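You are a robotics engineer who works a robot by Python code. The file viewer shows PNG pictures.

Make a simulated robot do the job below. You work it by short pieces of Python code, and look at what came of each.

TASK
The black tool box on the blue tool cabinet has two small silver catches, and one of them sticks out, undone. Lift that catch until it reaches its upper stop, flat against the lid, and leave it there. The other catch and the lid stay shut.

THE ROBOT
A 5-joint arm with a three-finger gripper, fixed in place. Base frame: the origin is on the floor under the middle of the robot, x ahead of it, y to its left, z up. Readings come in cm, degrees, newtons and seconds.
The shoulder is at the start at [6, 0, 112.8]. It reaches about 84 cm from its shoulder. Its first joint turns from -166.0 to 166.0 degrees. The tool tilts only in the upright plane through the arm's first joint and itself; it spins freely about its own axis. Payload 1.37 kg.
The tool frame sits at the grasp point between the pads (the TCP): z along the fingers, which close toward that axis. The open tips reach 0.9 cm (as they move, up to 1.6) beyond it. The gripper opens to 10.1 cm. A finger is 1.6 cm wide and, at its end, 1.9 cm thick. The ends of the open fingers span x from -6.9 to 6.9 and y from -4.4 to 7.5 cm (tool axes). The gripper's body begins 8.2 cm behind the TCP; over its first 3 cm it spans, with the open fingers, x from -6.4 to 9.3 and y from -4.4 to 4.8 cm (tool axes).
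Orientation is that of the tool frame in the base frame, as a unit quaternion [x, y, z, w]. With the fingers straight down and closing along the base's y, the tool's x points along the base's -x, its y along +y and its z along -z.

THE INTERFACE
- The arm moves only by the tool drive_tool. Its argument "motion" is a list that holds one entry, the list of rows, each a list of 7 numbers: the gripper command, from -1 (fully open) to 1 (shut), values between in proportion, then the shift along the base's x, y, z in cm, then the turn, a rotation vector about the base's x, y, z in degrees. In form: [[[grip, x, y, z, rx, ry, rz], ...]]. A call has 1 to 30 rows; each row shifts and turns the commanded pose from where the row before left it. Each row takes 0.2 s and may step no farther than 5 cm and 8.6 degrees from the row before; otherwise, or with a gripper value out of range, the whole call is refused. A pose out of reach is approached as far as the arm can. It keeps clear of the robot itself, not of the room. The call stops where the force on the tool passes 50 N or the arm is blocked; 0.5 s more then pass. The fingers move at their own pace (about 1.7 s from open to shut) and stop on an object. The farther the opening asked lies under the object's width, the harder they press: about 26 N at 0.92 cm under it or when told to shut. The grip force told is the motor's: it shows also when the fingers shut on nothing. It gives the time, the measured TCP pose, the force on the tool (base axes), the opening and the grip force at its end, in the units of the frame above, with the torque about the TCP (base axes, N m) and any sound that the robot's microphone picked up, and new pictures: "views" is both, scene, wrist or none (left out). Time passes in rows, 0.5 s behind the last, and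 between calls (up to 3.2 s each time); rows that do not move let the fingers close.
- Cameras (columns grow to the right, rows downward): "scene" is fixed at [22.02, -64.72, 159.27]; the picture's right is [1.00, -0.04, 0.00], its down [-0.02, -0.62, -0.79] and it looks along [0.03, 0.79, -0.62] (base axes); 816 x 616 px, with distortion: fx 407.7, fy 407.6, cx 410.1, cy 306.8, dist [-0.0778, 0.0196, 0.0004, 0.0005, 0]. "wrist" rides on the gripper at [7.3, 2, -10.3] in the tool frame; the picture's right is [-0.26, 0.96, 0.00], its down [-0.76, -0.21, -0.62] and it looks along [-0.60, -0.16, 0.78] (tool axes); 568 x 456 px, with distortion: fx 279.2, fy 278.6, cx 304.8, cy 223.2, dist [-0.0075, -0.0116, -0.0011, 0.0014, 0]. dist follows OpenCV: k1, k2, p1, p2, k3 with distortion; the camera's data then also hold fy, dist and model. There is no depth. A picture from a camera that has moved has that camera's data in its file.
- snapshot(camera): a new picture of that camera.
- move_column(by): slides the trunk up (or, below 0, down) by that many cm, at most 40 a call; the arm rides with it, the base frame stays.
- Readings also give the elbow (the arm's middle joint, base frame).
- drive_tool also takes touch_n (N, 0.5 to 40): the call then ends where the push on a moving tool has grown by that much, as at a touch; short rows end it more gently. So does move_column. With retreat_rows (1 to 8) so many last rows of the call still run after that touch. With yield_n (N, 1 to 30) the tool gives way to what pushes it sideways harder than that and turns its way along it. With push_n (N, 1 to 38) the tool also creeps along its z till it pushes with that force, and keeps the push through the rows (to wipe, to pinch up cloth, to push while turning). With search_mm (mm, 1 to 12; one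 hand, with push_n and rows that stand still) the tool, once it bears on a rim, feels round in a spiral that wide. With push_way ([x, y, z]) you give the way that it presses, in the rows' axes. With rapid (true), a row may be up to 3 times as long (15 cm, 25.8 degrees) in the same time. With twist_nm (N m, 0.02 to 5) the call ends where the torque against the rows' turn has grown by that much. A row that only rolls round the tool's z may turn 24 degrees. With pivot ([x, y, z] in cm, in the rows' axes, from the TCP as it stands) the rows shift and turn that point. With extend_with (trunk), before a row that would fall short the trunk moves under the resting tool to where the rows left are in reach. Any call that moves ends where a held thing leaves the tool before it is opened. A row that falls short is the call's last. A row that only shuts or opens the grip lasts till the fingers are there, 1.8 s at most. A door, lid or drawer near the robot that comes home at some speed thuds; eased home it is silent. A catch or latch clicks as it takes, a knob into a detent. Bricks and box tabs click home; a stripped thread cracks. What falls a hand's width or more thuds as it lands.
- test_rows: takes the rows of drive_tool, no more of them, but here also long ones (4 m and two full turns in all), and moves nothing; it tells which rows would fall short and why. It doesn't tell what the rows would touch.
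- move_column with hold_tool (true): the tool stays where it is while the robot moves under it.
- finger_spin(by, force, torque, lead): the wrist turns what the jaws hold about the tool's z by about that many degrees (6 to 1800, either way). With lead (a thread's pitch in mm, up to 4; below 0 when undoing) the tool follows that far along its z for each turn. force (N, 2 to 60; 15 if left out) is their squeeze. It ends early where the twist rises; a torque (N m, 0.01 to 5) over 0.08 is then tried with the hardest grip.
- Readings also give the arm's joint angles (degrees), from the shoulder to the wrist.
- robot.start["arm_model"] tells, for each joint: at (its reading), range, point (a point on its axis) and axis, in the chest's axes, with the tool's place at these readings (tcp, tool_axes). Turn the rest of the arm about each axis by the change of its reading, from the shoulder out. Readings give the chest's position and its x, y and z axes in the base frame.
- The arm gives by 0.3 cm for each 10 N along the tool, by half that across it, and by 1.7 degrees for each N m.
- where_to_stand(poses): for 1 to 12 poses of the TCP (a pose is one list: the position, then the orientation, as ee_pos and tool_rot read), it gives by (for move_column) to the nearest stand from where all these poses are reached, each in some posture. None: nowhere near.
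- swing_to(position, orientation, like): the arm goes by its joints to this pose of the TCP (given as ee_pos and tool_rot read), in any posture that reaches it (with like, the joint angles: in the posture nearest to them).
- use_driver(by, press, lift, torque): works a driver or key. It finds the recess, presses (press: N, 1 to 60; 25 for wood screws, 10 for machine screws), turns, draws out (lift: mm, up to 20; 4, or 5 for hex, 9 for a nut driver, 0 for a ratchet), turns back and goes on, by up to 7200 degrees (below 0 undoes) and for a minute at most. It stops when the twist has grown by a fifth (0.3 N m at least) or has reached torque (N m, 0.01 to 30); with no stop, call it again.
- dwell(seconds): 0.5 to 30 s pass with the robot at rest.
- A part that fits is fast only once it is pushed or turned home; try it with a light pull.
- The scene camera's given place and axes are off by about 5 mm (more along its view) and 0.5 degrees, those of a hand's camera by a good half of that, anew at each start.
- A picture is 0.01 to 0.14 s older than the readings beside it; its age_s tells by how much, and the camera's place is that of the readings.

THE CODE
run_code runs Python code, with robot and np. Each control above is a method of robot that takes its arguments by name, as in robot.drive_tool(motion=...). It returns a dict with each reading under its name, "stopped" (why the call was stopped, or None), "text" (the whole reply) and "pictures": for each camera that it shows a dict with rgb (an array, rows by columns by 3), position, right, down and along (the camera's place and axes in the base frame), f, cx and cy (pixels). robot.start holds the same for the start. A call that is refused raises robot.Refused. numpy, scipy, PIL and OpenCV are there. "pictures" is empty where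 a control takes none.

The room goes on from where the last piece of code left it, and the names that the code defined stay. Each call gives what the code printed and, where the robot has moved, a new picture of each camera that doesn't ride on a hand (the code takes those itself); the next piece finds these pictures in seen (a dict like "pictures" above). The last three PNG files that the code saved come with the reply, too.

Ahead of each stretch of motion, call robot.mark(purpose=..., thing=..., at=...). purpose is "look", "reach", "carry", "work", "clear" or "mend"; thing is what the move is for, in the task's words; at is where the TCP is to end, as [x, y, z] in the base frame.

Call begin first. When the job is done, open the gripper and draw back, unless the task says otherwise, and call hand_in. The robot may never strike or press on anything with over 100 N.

Request:
begin()

```text
The code runs in /workdir/runs/start0.
t: 0.0
ee_pos: [30.23, 17.48, 127.38]
tool_rot: [0.0, 1.0, -0.001, -0.001]
ft_force: [0.5, 0.1, 0.6]
wrist_torque: [0.02, 0.07, 0.01]
finger_gap: 9.83
gripper_force: 0.0
joint angles: [-35.6, 0.2, 0.0, 88.2, 0.0, 91.6, 35.6]
elbow: [8.9, 2.05, 146.81]
trunk travel left (down, up): [-52.7, 6.3]
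chest position: [-0.04, 0.11, 112.79]
chest axes: [[1.0, 0.0, 0.0006], [0.0, 1.0, -0.001], [-0.0006, 0.001, 1.0]]
at 0 s; pictures: scene
```

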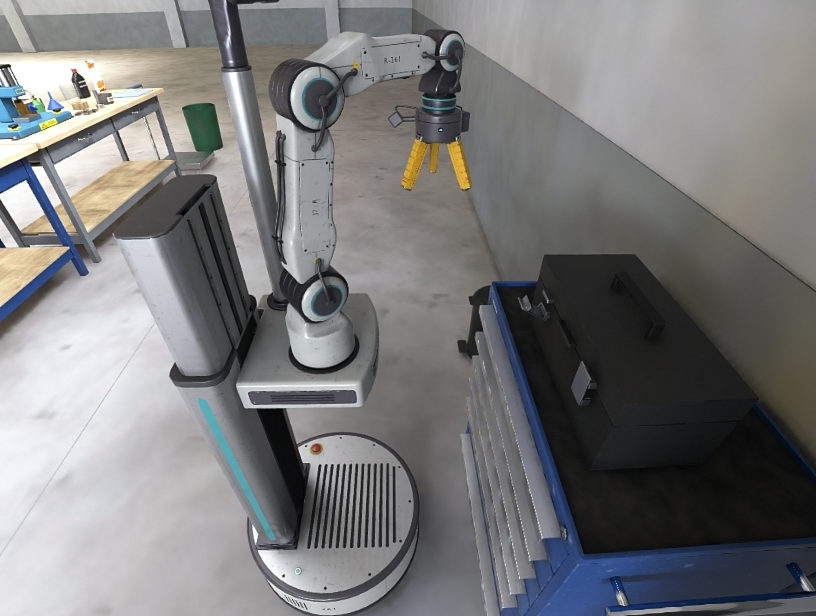

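```python
from PIL import Image
import cv2, json
s=robot.start
print({k:v for k,v in s.items() if k not in('pictures',)})
p=robot.snapshot(camera='scene')['pictures']['scene']
print({k:v for k,v in p.items() if k!='rgb'})
sc0=p
w=robot.snapshot(camera='wrist')['pictures']['wrist']
print({k:v for k,v in w.items() if k!='rgb'})
w0=w
im=Image.fromarray(p['rgb'])
im.crop((490,240,690,440)).resize((1200,1200),Image.LANCZOS).save('a.png')
im.crop((505,275,575,345)).resize((1120,1120),Image.BICUBIC).save('b.png')
Image.fromarray(w['rgb']).resize((1136,912),Image.LANCZOS).save('c.png')
```

```text
{'stopped': None, 'text': 't: 0.0\nee_pos: [30.23, 17.48, 127.38]\ntool_rot: [0.0, 1.0, -0.001, -0.001]\nft_force: [0.5, 0.1, 0.6]\nwrist_torque: [0.02, 0.07, 0.01]\nfinger_gap: 9.83\ngripper_force: 0.0\njoint angles: [-35.6, 0.2, 0.0, 88.2, 0.0, 91.6, 35.6]\nelbow: [8.9, 2.05, 146.81]\ntrunk travel left (down, up): [-52.7, 6.3]\nchest position: [-0.04, 0.11, 112.79]\nchest axes: [[1.0, 0.0, 0.0006], [0.0, 1.0, -0.001], [-0.0006, 0.001, 1.0]]', 't': 0.0, 'ee_pos': [30.23, 17.48, 127.38], 'tool_rot': [0.0, 1.0, -0.001, -0.001], 'ft_force': [0.5, 0.1, 0.6], 'wrist_torque': [0.02, 0.07, 0.01], 'finger_gap': 9.83, 'gripper_force': 0.0, 'joint angles': [-35.6, 0.2, 0.0, 88.2, 0.0, 91.6, 35.6], 'elbow': [8.9, 2.05, 146.81], 'trunk travel left (down, up)': [-52.7, 6.3], 'chest position': [-0.04, 0.11, 112.79], 'chest axes': [[1.0, 0.0, 0.0006], [0.0, 1.0, -0.001], [-0.0006, 0.001, 1.0]], 'arm_model': {'at': [-35.65, 0.18, 0.0, 88.2, 0.0, 91.62, 35.65], 'range': [[-164.0, 164.0], [-84.0, 118.0], [0.0, 0.0], [2.0, 147.0], [0.0, 0.0], [-115.0, 115.0], [-172.0, 172.0]], 'point': [[6.06, -0.1, -15.63], [6.07, -0.12, 0.0], [6.1, -0.11, 10.14], [9.02, 1.95, 33.77], [15.79, 6.79, 37.51], [30.33, 17.22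, 38.02], [30.32, 17.23, 31.02]], 'axis': [[-0.0006, 0.001, -1.0], [-0.5828, 0.8126, 0.0012], [0.0, 0.0, 0.0], [-0.5828, 0.8126, 0.0012], [0.0, 0.0, 0.0], [-0.5828, 0.8126, 0.0012], [-0.0006, 0.0011, -1.0]], 'slides': [False, False, False, False, False, False, False], 'tcp': [30.31, 17.25, 14.52], 'tool_axes': [[-1.0, 0.0, 0.0006], [0.0, 1.0, 0.0011], [-0.0006, 0.0011, -1.0]]}}
{'position': array([ 22.02, -64.72, 159.27]), 'right': array([ 0.9993, -0.0379,  0.    ]), 'down': array([-0.0233, -0.6157, -0.7876]), 'along': array([ 0.0298,  0.7871, -0.6162]), 'f': 407.7, 'cx': 410.1, 'cy': 306.8, 'fy': 407.6, 'dist': array([-0.0778,  0.0196,  0.0004,  0.0005,  0.    ]), 'model': 'radial', 'age_s': 0.052}
{'position': array([ 22.9 ,  19.48, 137.58]), 'right': array([ 0.2643,  0.9645, -0.0011]), 'down': array([ 0.7558, -0.2065,  0.6214]), 'along': array([ 0.5991, -0.1651, -0.7835]), 'f': 279.2, 'cx': 304.8, 'cy': 223.2, 'fy': 278.6, 'dist': array([-0.0075, -0.0116, -0.0011,  0.0014,  0.    ]), 'model': 'radial', 'age_s': 0.046}
at 0 s; pictures: a.png, b.png, c.png
```

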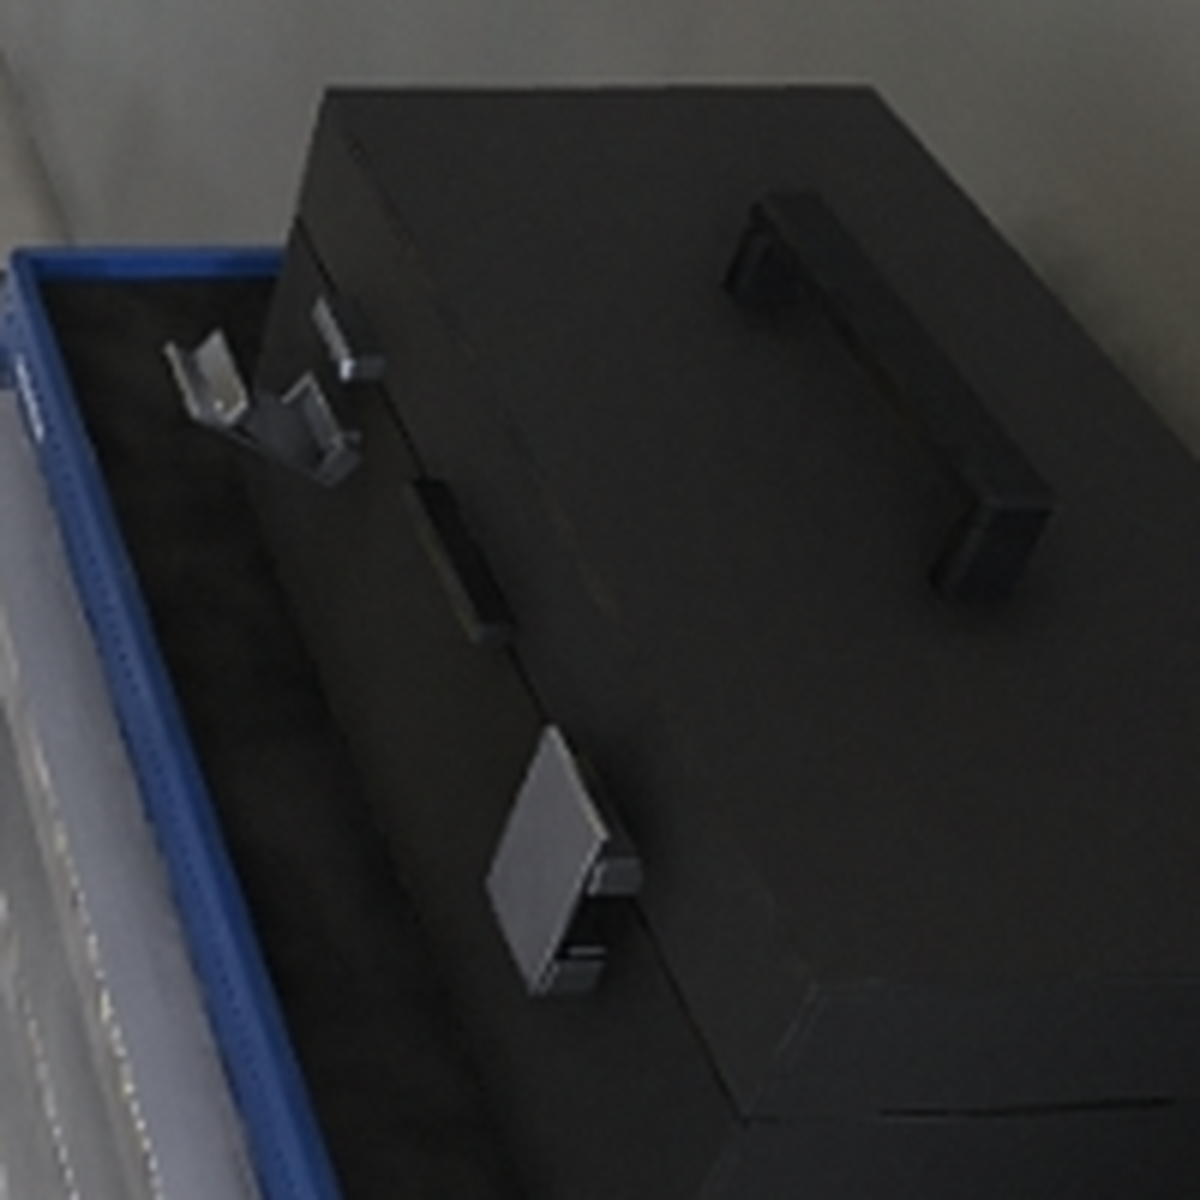

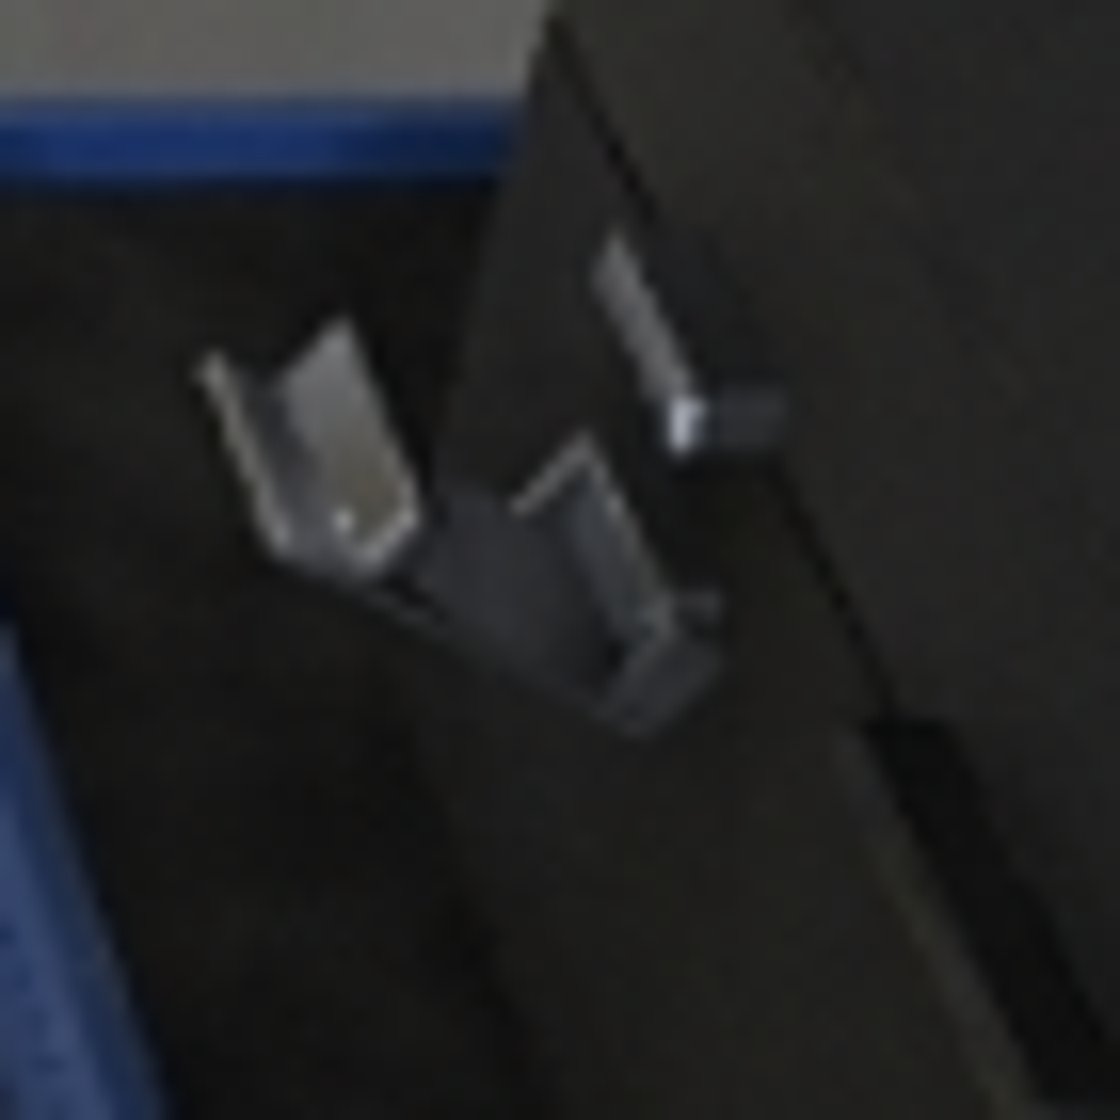

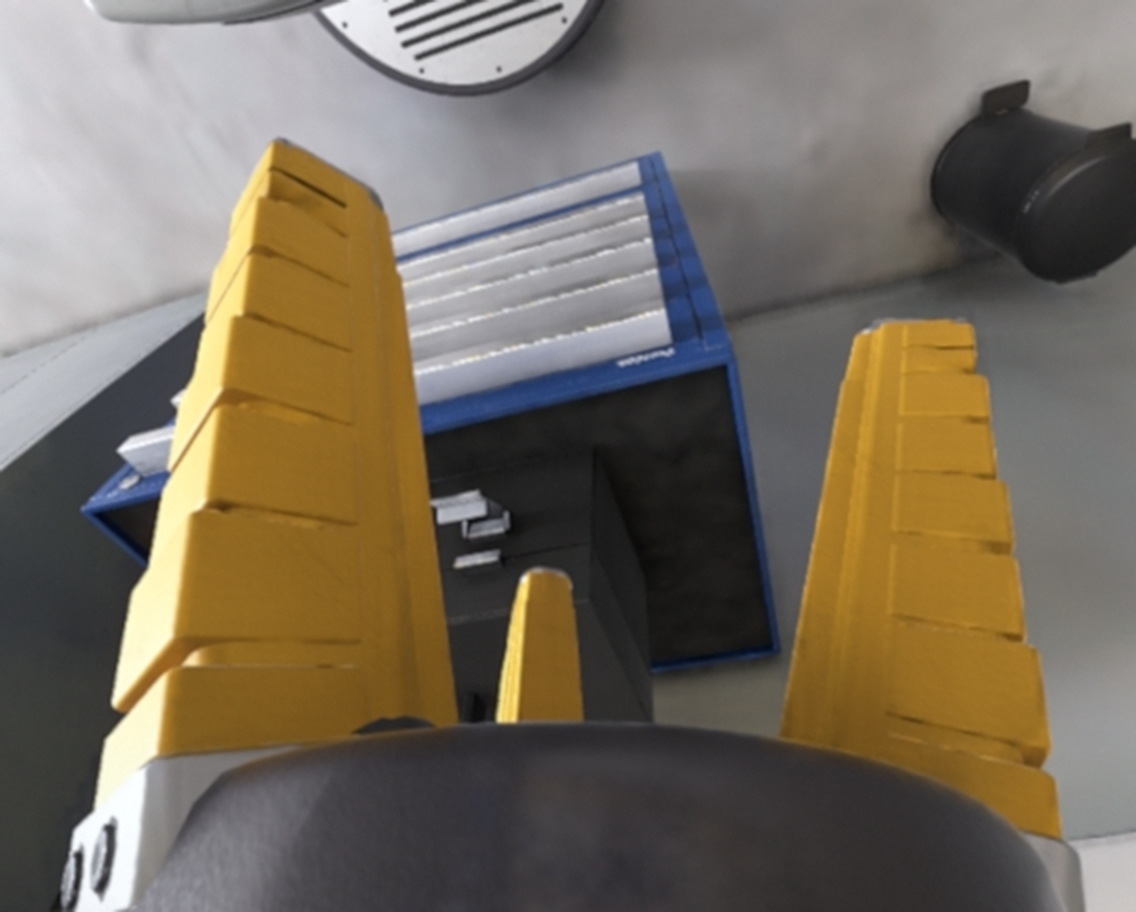

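```python
def avg(cam,n=8):
    a=[];
    for i in range(n):
        p=robot.snapshot(camera=cam)['pictures'][cam]; a.append(p['rgb'].astype(float))
    p=dict(p); p['rgb']=np.mean(a,0); return p
scA=avg('scene'); wA=avg('wrist')
from PIL import ImageDraw
def crop(p,box,scale,name,gamma=0.6,grid=10,pts=None):
    a=p['rgb'][box[1]:box[3],box[0]:box[2]].astype(np.float32)
    a=cv2.resize(a,None,fx=scale,fy=scale,interpolation=cv2.INTER_CUBIC)
    a=255*np.clip(a/255,0,1)**gamma
    im=Image.fromarray(a.astype(np.uint8)); d=ImageDraw.Draw(im)
    if grid:
        for x in range((box[0]+grid-1)//grid*grid,box[2],grid):
            X=(x-box[0]+.5)*scale; d.line([(X,0),(X,10)],fill=(255,255,0)); d.text((X+2,10),str(x),fill=(255,255,0))
            for y in range((box[1]+grid-1)//grid*grid,box[3],grid):
                Y=(y-box[1]+.5)*scale; d.ellipse([X-1,Y-1,X+1,Y+1],fill=(255,255,0))
        for y in range((box[1]+grid-1)//grid*grid,box[3],grid):
            Y=(y-box[1]+.5)*scale; d.line([(0,Y),(10,Y)],fill=(255,255,0)); d.text((12,Y),str(y),fill=(255,255,0))
    if pts is not None:
        for (x,y) in pts:
            X=(x-box[0]+.5)*scale;Y=(y-box[1]+.5)*scale; d.ellipse([X-3,Y-3,X+3,Y+3],outline=(255,0,0))
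    im.save(name)
crop(scA,(505,245,585,335),12,'a.png')
crop(wA,(205,215,325,325),10,'b.png')
crop(scA,(560,350,630,440),12,'c.png')
```

```text
at 0 s; pictures: a.png, b.png, c.png
```

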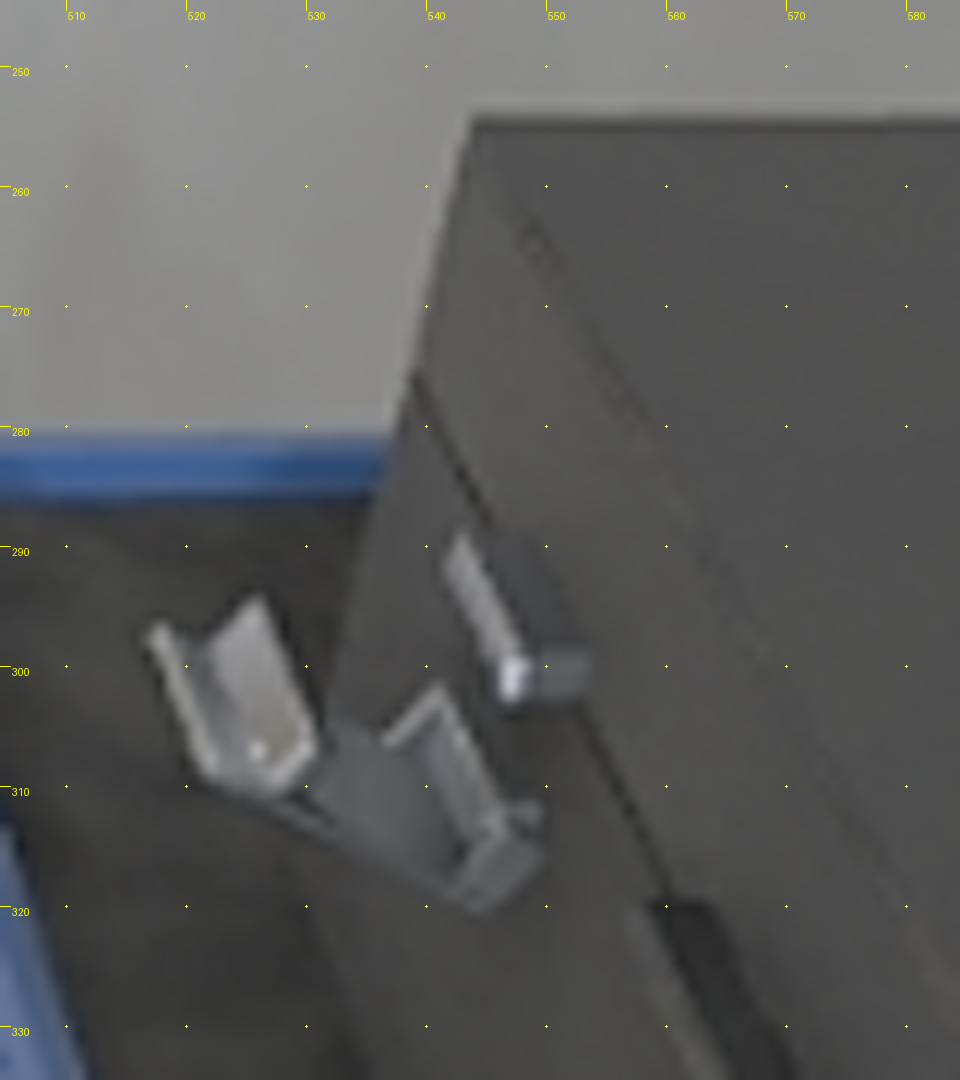

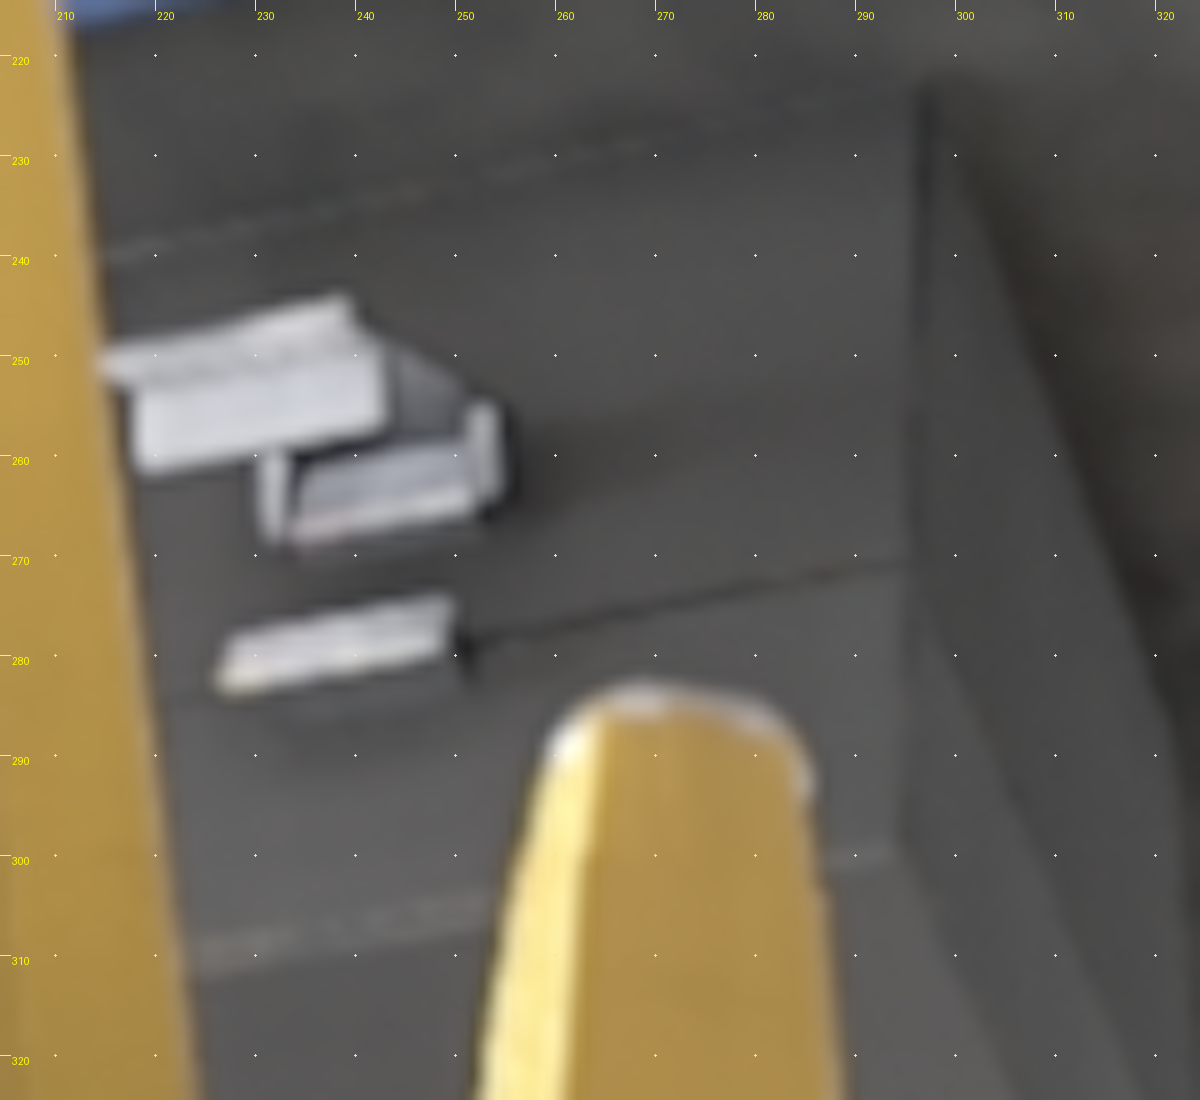

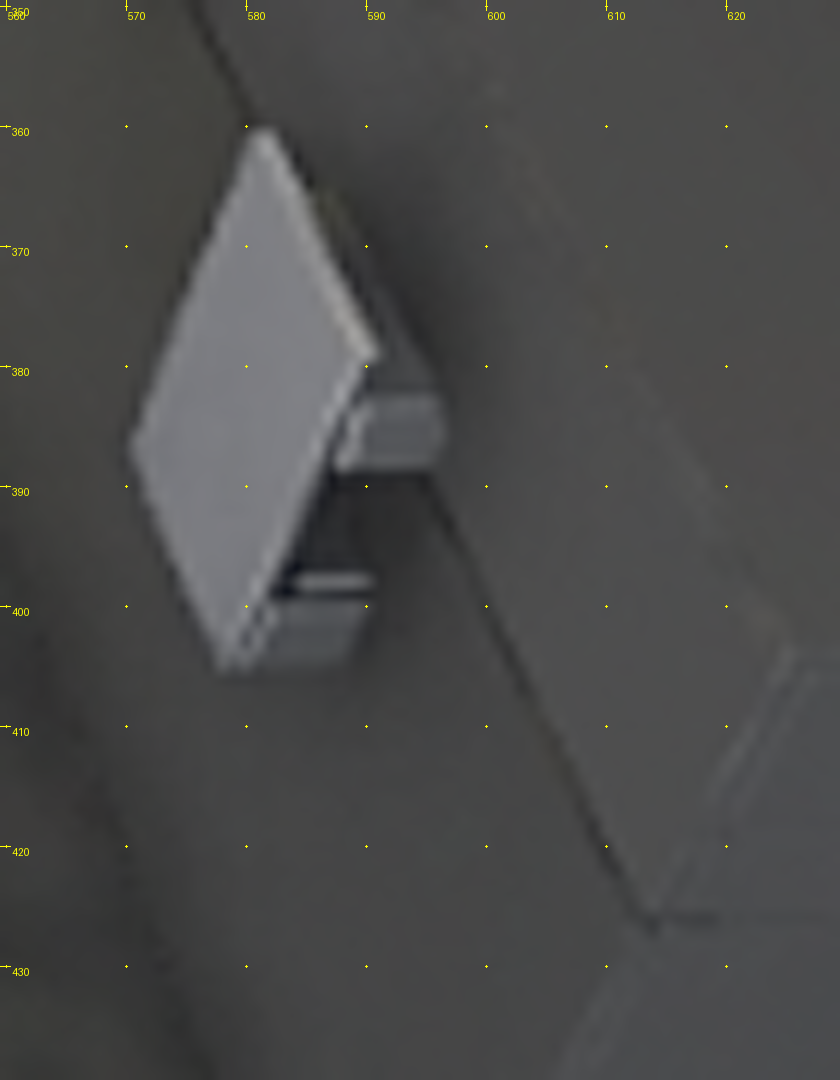

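```python
np.set_printoptions(precision=2,suppress=True)
def KD(p): return np.array([[p['f'],0,p['cx']],[0,p['fy'],p['cy']],[0,0,1.]]),np.array(p['dist'],float)
def RM(p): return np.array([p['right'],p['down'],p['along']],float)
def ray(p,uv):
    K,D=KD(p); n=cv2.undistortPoints(np.array([[uv]],float),K,D)[0,0]
    d=RM(p).T@np.array([n[0],n[1],1]); return np.array(p['position'],float),d/np.linalg.norm(d)
def proj(p,X):
    K,D=KD(p); X=np.atleast_2d(X).astype(float); c=(X-p['position'])@RM(p).T
    return cv2.projectPoints(c,np.zeros(3),np.zeros(3),K,D)[0][:,0]
def tri(*obs):
    A=np.zeros((3,3));b=np.zeros(3);rs=[ray(p,uv) for p,uv in obs]
    for o,d in rs:
        M=np.eye(3)-np.outer(d,d);A+=M;b+=M@o
    X=np.linalg.solve(A,b)
    return X,np.array([np.linalg.norm(np.cross(X-o,d)) for o,d in rs])
def onz(p,uv,z):
    o,d=ray(p,uv); return o+d*(z-o[2])/d[2]
def onplane(p,uv,P,n):
    o,d=ray(p,uv); return o+d*((P-o)@n)/(d@n)
C={'lidtop+':((544,254.3),(294,299.5)),'seam+':((539,275.5),(295.5,271)),'tip+':((517.5,296.7),(239,244.5)),'tip-':((521.7,309),(214,250.5)),
'hook+':((526,294.5),(243,257)),'hook-':((530.5,306.5),(218.5,261.5)),'keep+':((543,289),(249,279.5)),'keep-':((547.5,299.5),(226.5,283)),'cab':((492.5,281.5),(367,180)),
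'ear+top':((541,301.7),(253.5,264)),'ear+low':((536.7,306.3),(252.7,255)),'ear-top':((546.5,313.5),(232,268.5)),'ear-low':((542.5,318),(231.7,259.5))}
P={}
for k,(a,b) in C.items():
    X,e=tri((scA,a),(wA,b)); P[k]=X; print(k,X,e)
zs=P['seam+'][2]; zt=P['lidtop+'][2]
print('seam-',onz(scA,(613.5,426.5),zs),'top-',onz(scA,(625.5,403.5),zt),'top back+',onz(scA,(635.5,254.5),zt),'top back-',onz(scA,(758,398),zt))
print('cab near',onz(scA,(580,559),P['cab'][2]))
```

```text
lidtop+ [ 53.53   9.62 114.34] [0.28 0.28]
seam+ [ 53.56   9.63 108.97] [0.15 0.15]
tip+ [ 47.06   3.05 108.08] [0.25 0.25]
tip- [ 47.05  -0.99 108.06] [0.11 0.11]
hook+ [ 48.86   2.98 108.73] [0.14 0.14]
hook- [ 48.79  -0.97 108.65] [0.09 0.09]
keep+ [ 52.18   2.79 110.21] [0.12 0.12]
keep- [ 52.03  -0.82 110.21] [0.11 0.11]
cab [47.1  23.13 98.31] [0.06 0.06]
ear+top [ 52.46   2.88 106.81] [0.12 0.12]
ear+low [ 51.71   2.87 105.57] [0.17 0.17]
ear-top [ 52.56  -0.95 106.71] [0.06 0.06]
ear-low [ 51.89  -0.94 105.44] [0.16 0.16]
seam- [ 53.47 -30.38 108.97] top- [ 53.45 -30.4  114.34] top back+ [ 74.48   9.48 114.34] top back- [ 73.74 -30.65 114.34]
cab near [ 46.32 -44.39  98.31]
at 0 s; pictures: none, as the robot has not moved
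```

```python
ey=np.array([0,1.,0])
for k,uv,y in [('top-',(590,378.7),-23.75),('bot-',(578,405.3),-23.75),('top+',(581,360.3),-19.75),('bot+',(570.3,386.5),-19.75),
 ('hook back top',(596,382.5),-23.75),('keeper back bot',(595,388.7),-23.6),('keeper front bot',(587.5,388.5),-23.6),('ear back top',(590,399.5),-23.75),('ear back bot',(588,405),-23.75),('mount top back',(590.5,397.8),-23.4),('mount top front',(584,397.8),-23.4)]:
    print(k,onplane(scA,uv,np.array([0,y,0]),ey))
print()
for k,uv,y in [('tip-',(521.7,309),-1),('bot-',(544.5,320.5),-1),('ear back bot',(549.5,316),-1),('ear back top',(546.5,313.5),-1),('hook root',(527,310.3),-1),('hook end',(530.5,306.5),-1),('mount',(549.5,312),-0.7),('keeper back top',(553.5,298.7),-.8),('keeper front bot',(547,302.7),-.8)]:
    print(k,onplane(scA,uv,np.array([0,y,0]),ey))
crop(scA,(375,80,495,200),9,'a.png',gamma=0.9)
```

```text
top- [ 51.45 -23.75 112.24]
bot- [ 51.26 -23.75 105.77]
top+ [ 51.49 -19.75 112.22]
bot+ [ 51.31 -19.75 105.83]
hook back top [ 52.7  -23.75 111.28]
keeper back bot [ 53.09 -23.6  109.62]
keeper front bot [ 51.81 -23.6  109.75]
ear back top [ 52.92 -23.75 107.14]
ear back bot [ 52.99 -23.75 105.72]
mount top back [ 53.14 -23.4  107.13]
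mount top front [ 52.01 -23.4  107.2 ]

tip- [ 47.12  -1.   108.15]
bot- [ 52.55  -1.   104.92]
ear back bot [ 53.36  -1.   106.11]
ear back top [ 52.58  -1.   106.8 ]
hook root [ 48.29  -1.   107.77]
hook end [ 48.84  -1.   108.74]
mount [ 53.28  -0.7  106.94]
keeper back top [ 53.32  -0.8  110.45]
keeper front bot [ 52.18  -0.8  109.47]
at 0 s; pictures: a.png
```

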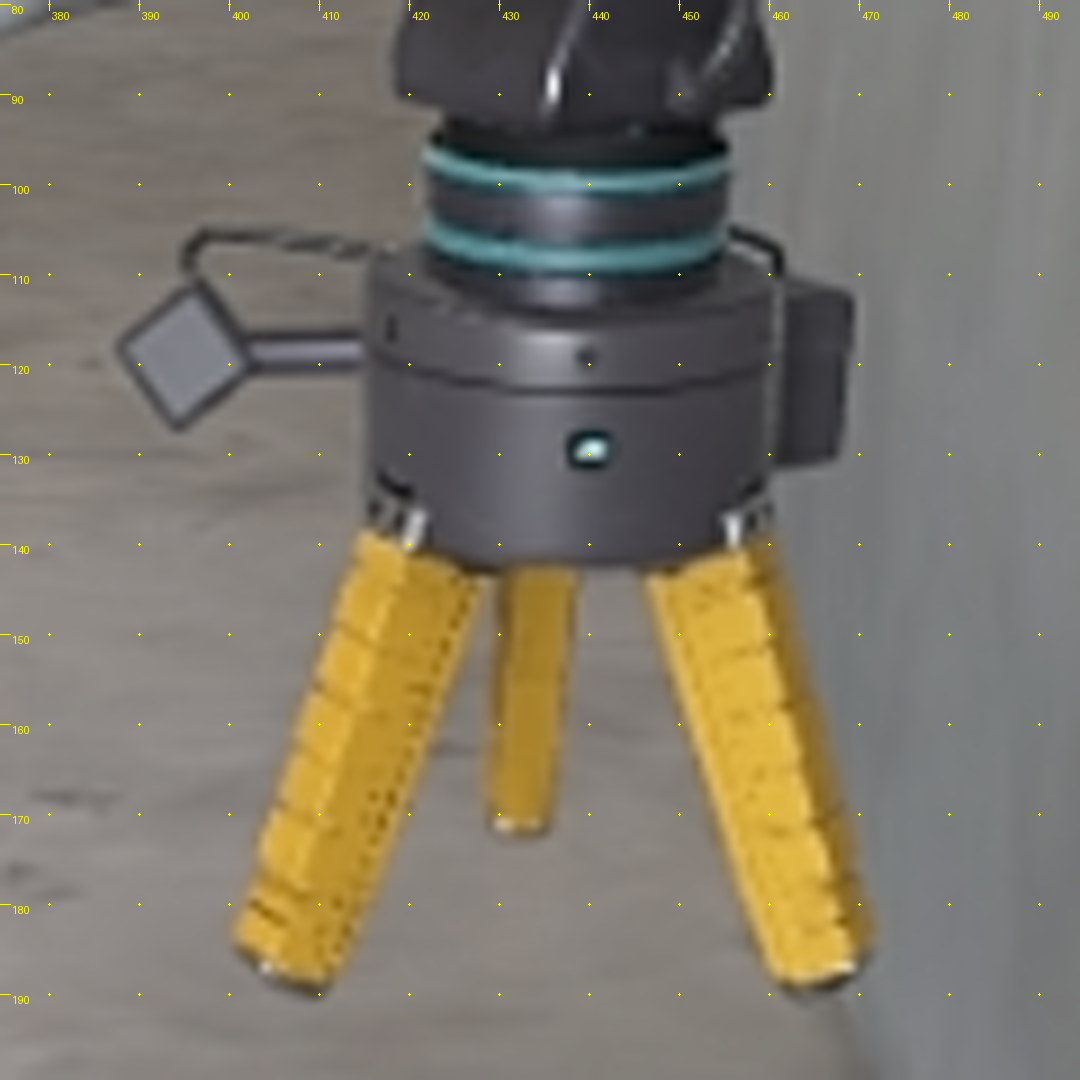

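```python
from scipy.spatial.transform import Rotation as Rot
J1=np.array([6.02,0.0])
R0=Rot.from_quat([0,1,0,0])
def ori(p,pitch,roll):
    # pitch: degrees below horizontal; roll: like joint 7
    az=np.degrees(np.arctan2(p[1]-J1[1],p[0]-J1[0]))
    return Rot.from_euler('z',az,degrees=True)*Rot.from_euler('y',-(90-pitch),degrees=True)*R0*Rot.from_euler('z',roll,degrees=True)
def mkrows(p0,r0,poses,grips):
    rows=[]
    for (p,r),g in zip(poses,grips):
        rows.append([float(g)]+list(map(float,p-p0))+list(map(float,(r*r0.inv()).as_rotvec(degrees=True)))); p0,r0=p,r
    return rows
p0=np.array(s['ee_pos']); r0=Rot.from_quat(s['tool_rot'])
print((ori(p0,90,35.8)*r0.inv()).magnitude())
for pitch in (35,40,45,50,55):
    pts=[np.array([41.5,1,109.5]),np.array([44.5,1,106.0]),np.array([46,1,108.5]),np.array([49.2,1,110.5])]
    rows=mkrows(p0,r0,[(p,ori(p,pitch,90)) for p in pts],[1]*4)
    print(pitch,robot.test_rows(motion=[rows])['text'])
    print('   ',robot.where_to_stand(poses=[list(map(float,p))+list(map(float,ori(p,pitch,90).as_quat())) for p in pts])['text'])
```

```text
0.0028760865284831404
35 would fall short: row 1, 2, 3 (row 1: the arm can't take that pose from this posture; short by 21.0 cm and 79.0 degrees; another posture of the arm reaches the last pose; with extend_with the robot looks for a place from which the rows are in reach)
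    by: -10.0
40 would fall short: row 1, 2, 3 (row 1: the arm can't take that pose from this posture; short by 20.4 cm and 74.0 degrees; another posture of the arm reaches the last pose; with extend_with the robot looks for a place from which the rows are in reach)
    by: -10.0
45 would fall short: row 1, 2 (row 1: the arm can't take that pose from this posture; short by 19.6 cm and 71.0 degrees; another posture of the arm reaches the last pose; with extend_with the robot looks for a place from which the rows are in reach)
    by: -10.0
50 would fall short: row 1 (row 1: the arm can't take that pose from this posture; short by 19.2 cm and 68.0 degrees; another posture of the arm reaches the last pose; with extend_with the robot looks for a place from which the rows are in reach)
    by: 0.0
55 would fall short: row 1 (row 1: the arm can't take that pose from this posture; short by 17.4 cm and 60.0 degrees; another posture of the arm reaches the last pose; with extend_with the robot looks for a place from which the rows are in reach)
    by: 0.0
at 0 s; pictures: scene
```

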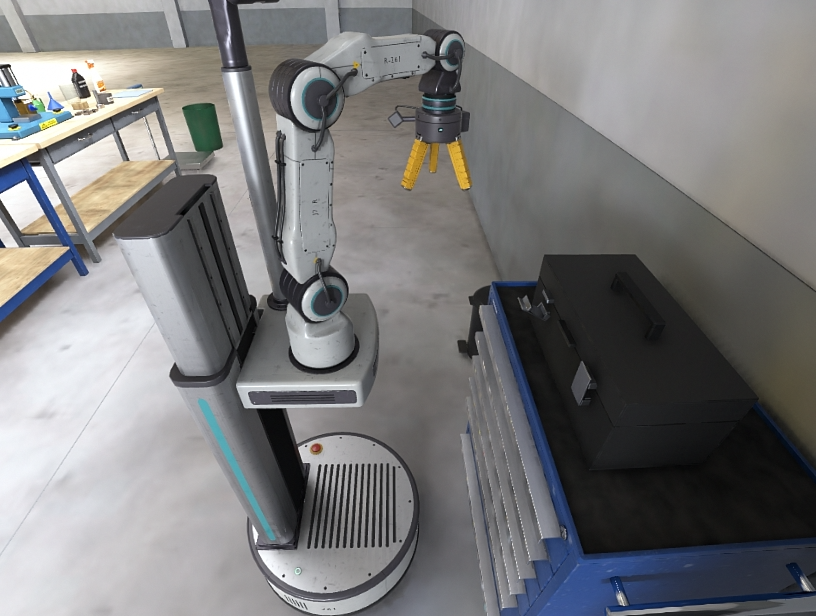

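```python
def approach(pA,pitch,N=14):
    poses=[]
    for i in range(1,N+1):
        u=i/N; t=0.5*u+0.5*(3*u*u-2*u**3)
        p=p0+(pA-p0)*t
        poses.append((p,ori(p,90+(pitch-90)*t,35.8+(90-35.8)*t)))
    return poses
def elbow(p,pitch):
    r=np.hypot(p[0]-6.02,p[1]); wv=np.array([r-23.5*np.cos(np.radians(pitch)),p[2]-112.79+23.5*np.sin(np.radians(pitch))])
    d=np.linalg.norm(wv); a,b=33.96,26.57
    return 180-np.degrees(np.arccos((a*a+b*b-d*d)/(2*a*b)))+13.5
for pitch in (48,50,52):
    pA=np.array([42.3,1.0,108.5])
    poses=approach(pA,pitch)
    pts=[np.array([43.8,1,106.2]),np.array([44.5,1,106.0]),np.array([46,1,108.5]),np.array([49.2,1,110.5])]
    poses+=[(p,ori(p,pitch,90)) for p in pts]
    rows=mkrows(p0,r0,poses,[1]*len(poses))
    print(pitch,robot.test_rows(motion=[rows])['text'],max(np.linalg.norm(r[4:]) for r in rows),np.array([elbow(p,pitch) for p in [pA]+pts]))
```

```text
48 would fall short: row 14, 15 (row 14: joint 3 at its end (1 is at the shoulder); short by 0.6 cm and 2.0 degrees; another posture of the arm reaches the last pose; with extend_with the robot looks for a place from which the rows are in reach) 8.71731826229021 [147.9  147.52 146.33 140.93 132.49]
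50 every row is in reach 8.651640755234316 [146.13 145.79 144.61 139.15 130.65]
52 every row is in reach 8.588715314255152 [144.35 144.04 142.86 137.35 128.79]
at 0 s; pictures: scene
```

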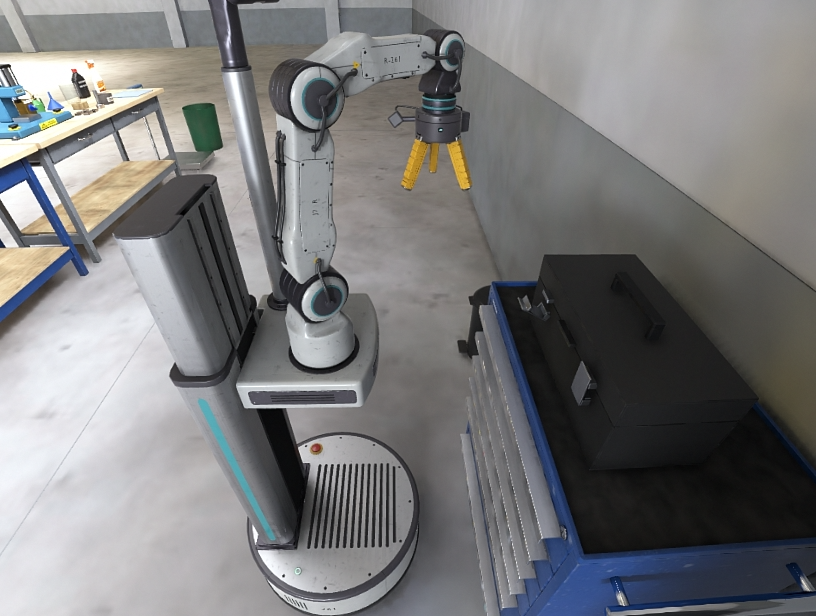

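```python
PITCH=50
pA=np.array([42.3,1.0,108.5])
poses=approach(pA,PITCH,16)
rows=mkrows(p0,r0,poses,[1]*len(poses))
robot.mark(purpose='reach',thing='the undone catch of the tool box',at=list(map(float,pA)))
r=robot.drive_tool(motion=[rows],views='both'); print(r['text'])
cp,cr=poses[-1]
scB=avg('scene',4); wB=avg('wrist',4)
crop(scB,(440,230,580,350),8,'a.png')
crop(wB,(0,0,568,456),2,'b.png',gamma=0.8,grid=50)
```

```text
t: 4.3
ee_pos: [42.3, 1.13, 108.37]
tool_rot: [0.654, 0.674, 0.246, 0.242]
ft_force: [0.3, 0.4, -0.7]
wrist_torque: [0.02, -0.02, -0.01]
finger_gap: 0.0
gripper_force: 22.9
joint angles: [-1.4, 0.8, 0.0, 146.4, 0.0, -7.4, 89.7]
elbow: [10.27, 0.16, 146.63]
joints allow a turn about the tool's z of: [80.0, -260.0]
trunk travel left (down, up): [-52.7, 6.3]
chest position: [-0.02, 0.07, 112.79]
chest axes: [[1.0, 0.0, 0.0005], [0.0, 1.0, -0.0007], [-0.0005, 0.0007, 1.0]]
at 4 s; pictures: scene, a.png, b.png
```

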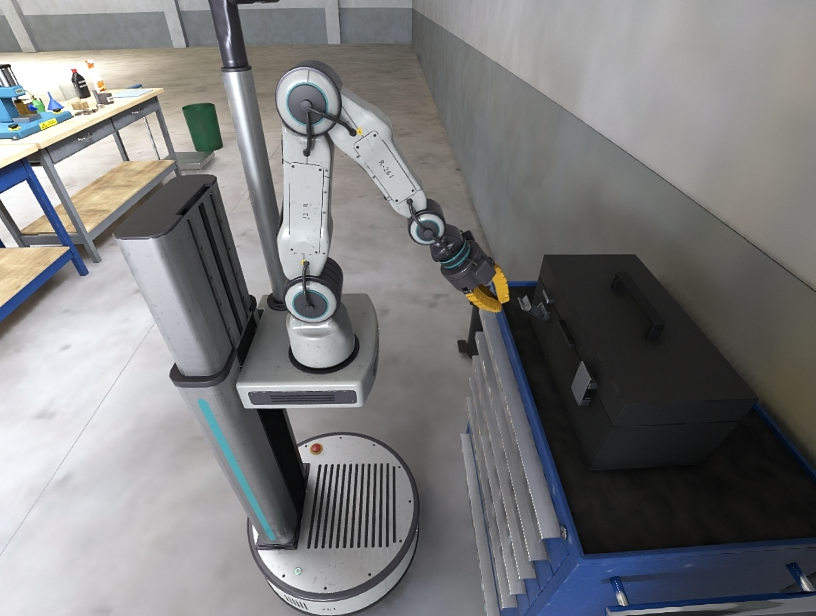

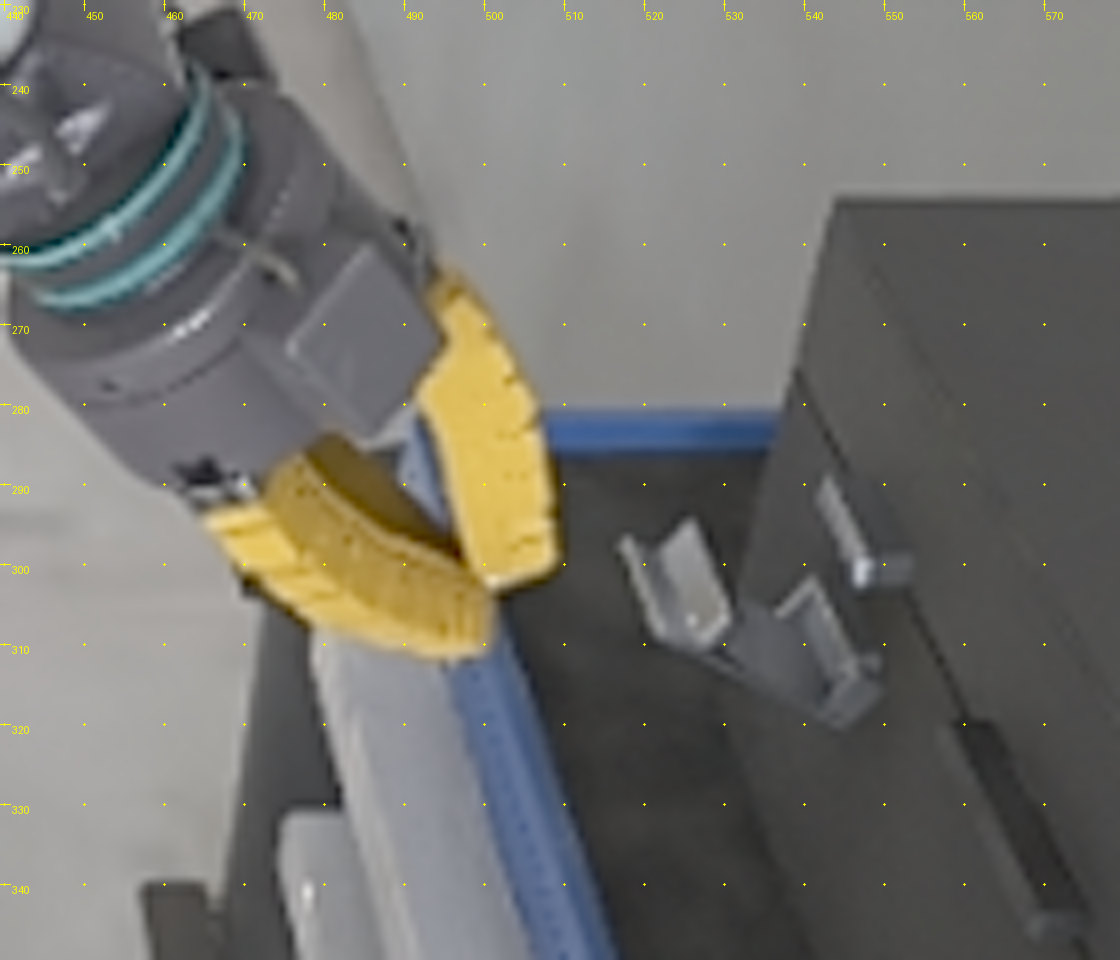

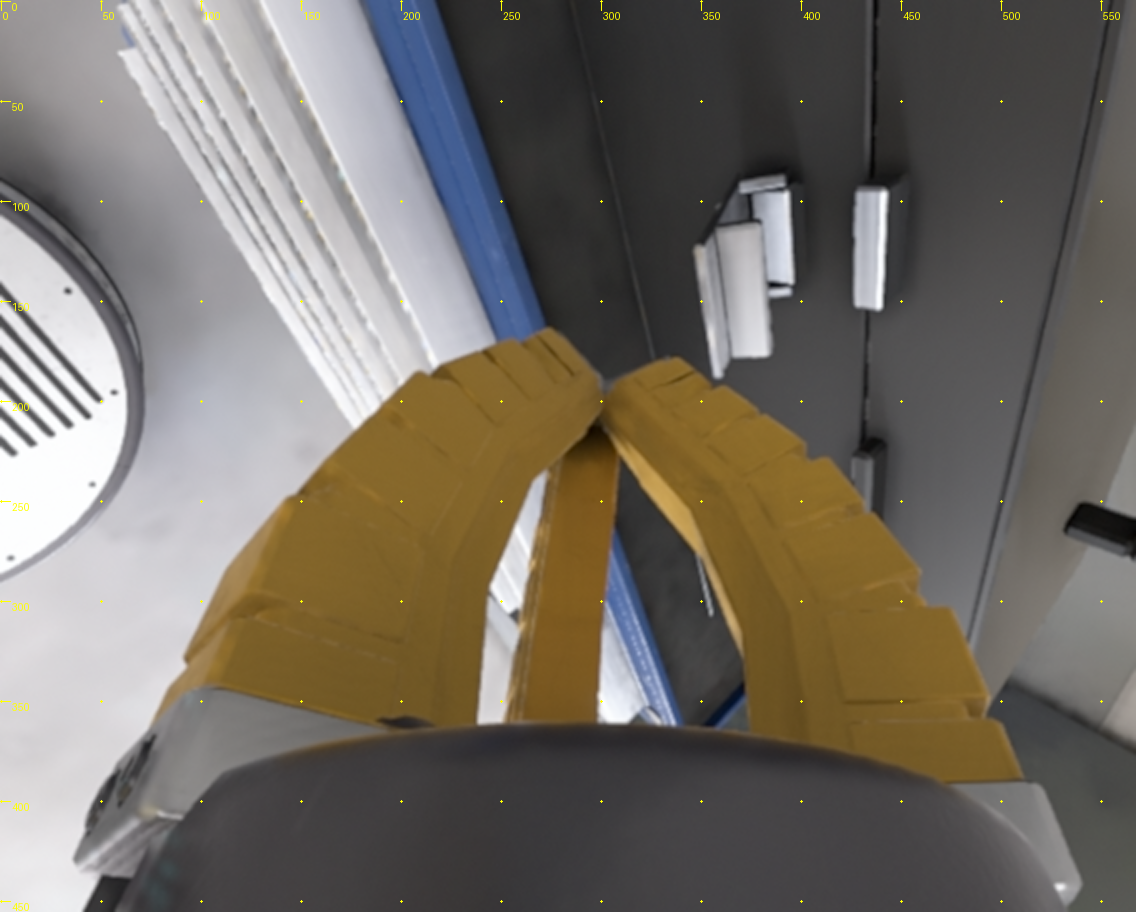

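```python
crop(wB,(280,70,460,250),6,'a.png',gamma=0.8)
tp=np.array(r['ee_pos']); tr=Rot.from_quat(r['tool_rot'])
tx=tr.apply([1,0,0])
print('wrist outline')
for uv in [(303,191),(320,183),(334,177.5),(340,178),(348,185),(378,206),(402,221),(416,229),(438,257),(459,286),(476,303),(494,349)]:
    print(uv,[ (onplane(wB,uv,tp+k*tx,tx)-tp)[[0,2]] for k in (0.8,-0.8)])
print('scene outline')
for uv in [(501,303),(508.7,300.3),(509.3,297),(508.3,287),(506,277),(502.5,270),(497,263)]:
    print(uv,[ (onplane(scB,uv,tp+k*tx,tx)-tp)[[0,2]] for k in (0.8,-0.8)])
W={'tip+':(348,123),'tip-':(357.5,188),'hook+':(378.5,111),'hook-':(385,177),'keep+':(443,93),'keep-':(441,154)}
for k,uv in W.items():
    print(k,tri((scA,C[k][0]),(wA,C[k][1]),(wB,uv)),tri((wA,C[k][1]),(wB,uv)),tri((scA,C[k][0]),(wB,uv)))
```

```text
wrist outline
(303, 191) [array([ 0.25, -0.01]), array([ 1.68, -2.36])]
(320, 183) [array([1.07, 0.24]), array([ 2.71, -2.05])]
(334, 177.5) [array([1.69, 0.51]), array([ 3.49, -1.7 ])]
(340, 178) [array([1.77, 0.8 ]), array([ 3.6 , -1.33])]
(348, 185) [array([1.51, 1.53]), array([ 3.27, -0.42])]
(378, 206) [array([0.96, 3.52]), array([2.58, 2.07])]
(402, 221) [array([0.69, 4.7 ]), array([2.24, 3.56])]
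(416, 229) [array([0.59, 5.28]), array([2.11, 4.29])]
(438, 257) [array([-0.08,  6.39]), array([1.27, 5.68])]
(459, 286) [array([-0.65,  7.26]), array([0.55, 6.77])]
(476, 303) [array([-0.88,  7.77]), array([0.27, 7.41])]
(494, 349) [array([-1.68,  8.5 ]), array([-0.74,  8.33])]
scene outline
(501, 303) [array([ 1.28, -0.86]), array([0.76, 0.39])]
(508.7, 300.3) [array([ 2.83, -0.23]), array([2.28, 1.01])]
(509.3, 297) [array([2.83, 0.63]), array([2.27, 1.84])]
(508.3, 287) [array([2.24, 3.19]), array([1.7 , 4.34])]
(506, 277) [array([1.4 , 5.66]), array([0.88, 6.75])]
(502.5, 270) [array([0.45, 7.35]), array([-0.05,  8.4 ])]
(497, 263) [array([-0.87,  9.01]), array([-1.34, 10.03])]
tip+ (array([ 46.97,   3.16, 107.83]), array([0.46, 0.2 , 0.45])) (array([ 47.4 ,   2.77, 107.  ]), array([0.26, 0.26])) (array([ 47.05,   3.32, 107.71]), array([0.43, 0.43]))
tip- (array([ 47.01,  -0.81, 107.74]), array([0.3 , 0.3 , 0.48])) (array([ 51.39,  -4.75, 102.56]), array([0.02, 0.02])) (array([ 47.05,  -0.58, 107.56]), array([0.34, 0.34]))
hook+ (array([ 48.78,   3.11, 108.39]), array([0.4 , 0.27, 0.56])) (array([ 50.32,   2.19, 106.64]), array([0.33, 0.33])) (array([ 48.82,   3.3 , 108.2 ]), array([0.45, 0.45]))
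hook- (array([ 48.76,  -0.83, 108.33]), array([0.29, 0.28, 0.47])) (array([ 51.75,  -3.26, 105.25]), array([0.1, 0.1])) (array([ 48.78,  -0.63, 108.17]), array([0.34, 0.34]))
keep+ (array([ 52.18,   2.89, 109.84]), array([0.37, 0.26, 0.51])) (array([ 53.52,   2.19, 108.67]), array([0.26, 0.26])) (array([ 52.23,   3.07, 109.68]), array([0.41, 0.41]))
keep- (array([ 52.07,  -0.68, 109.86]), array([0.31, 0.29, 0.45])) (array([ 53.68,  -1.81, 108.52]), array([0.21, 0.21])) (array([ 52.13,  -0.46, 109.69]), array([0.33, 0.33]))
at 4 s; pictures: a.png
```

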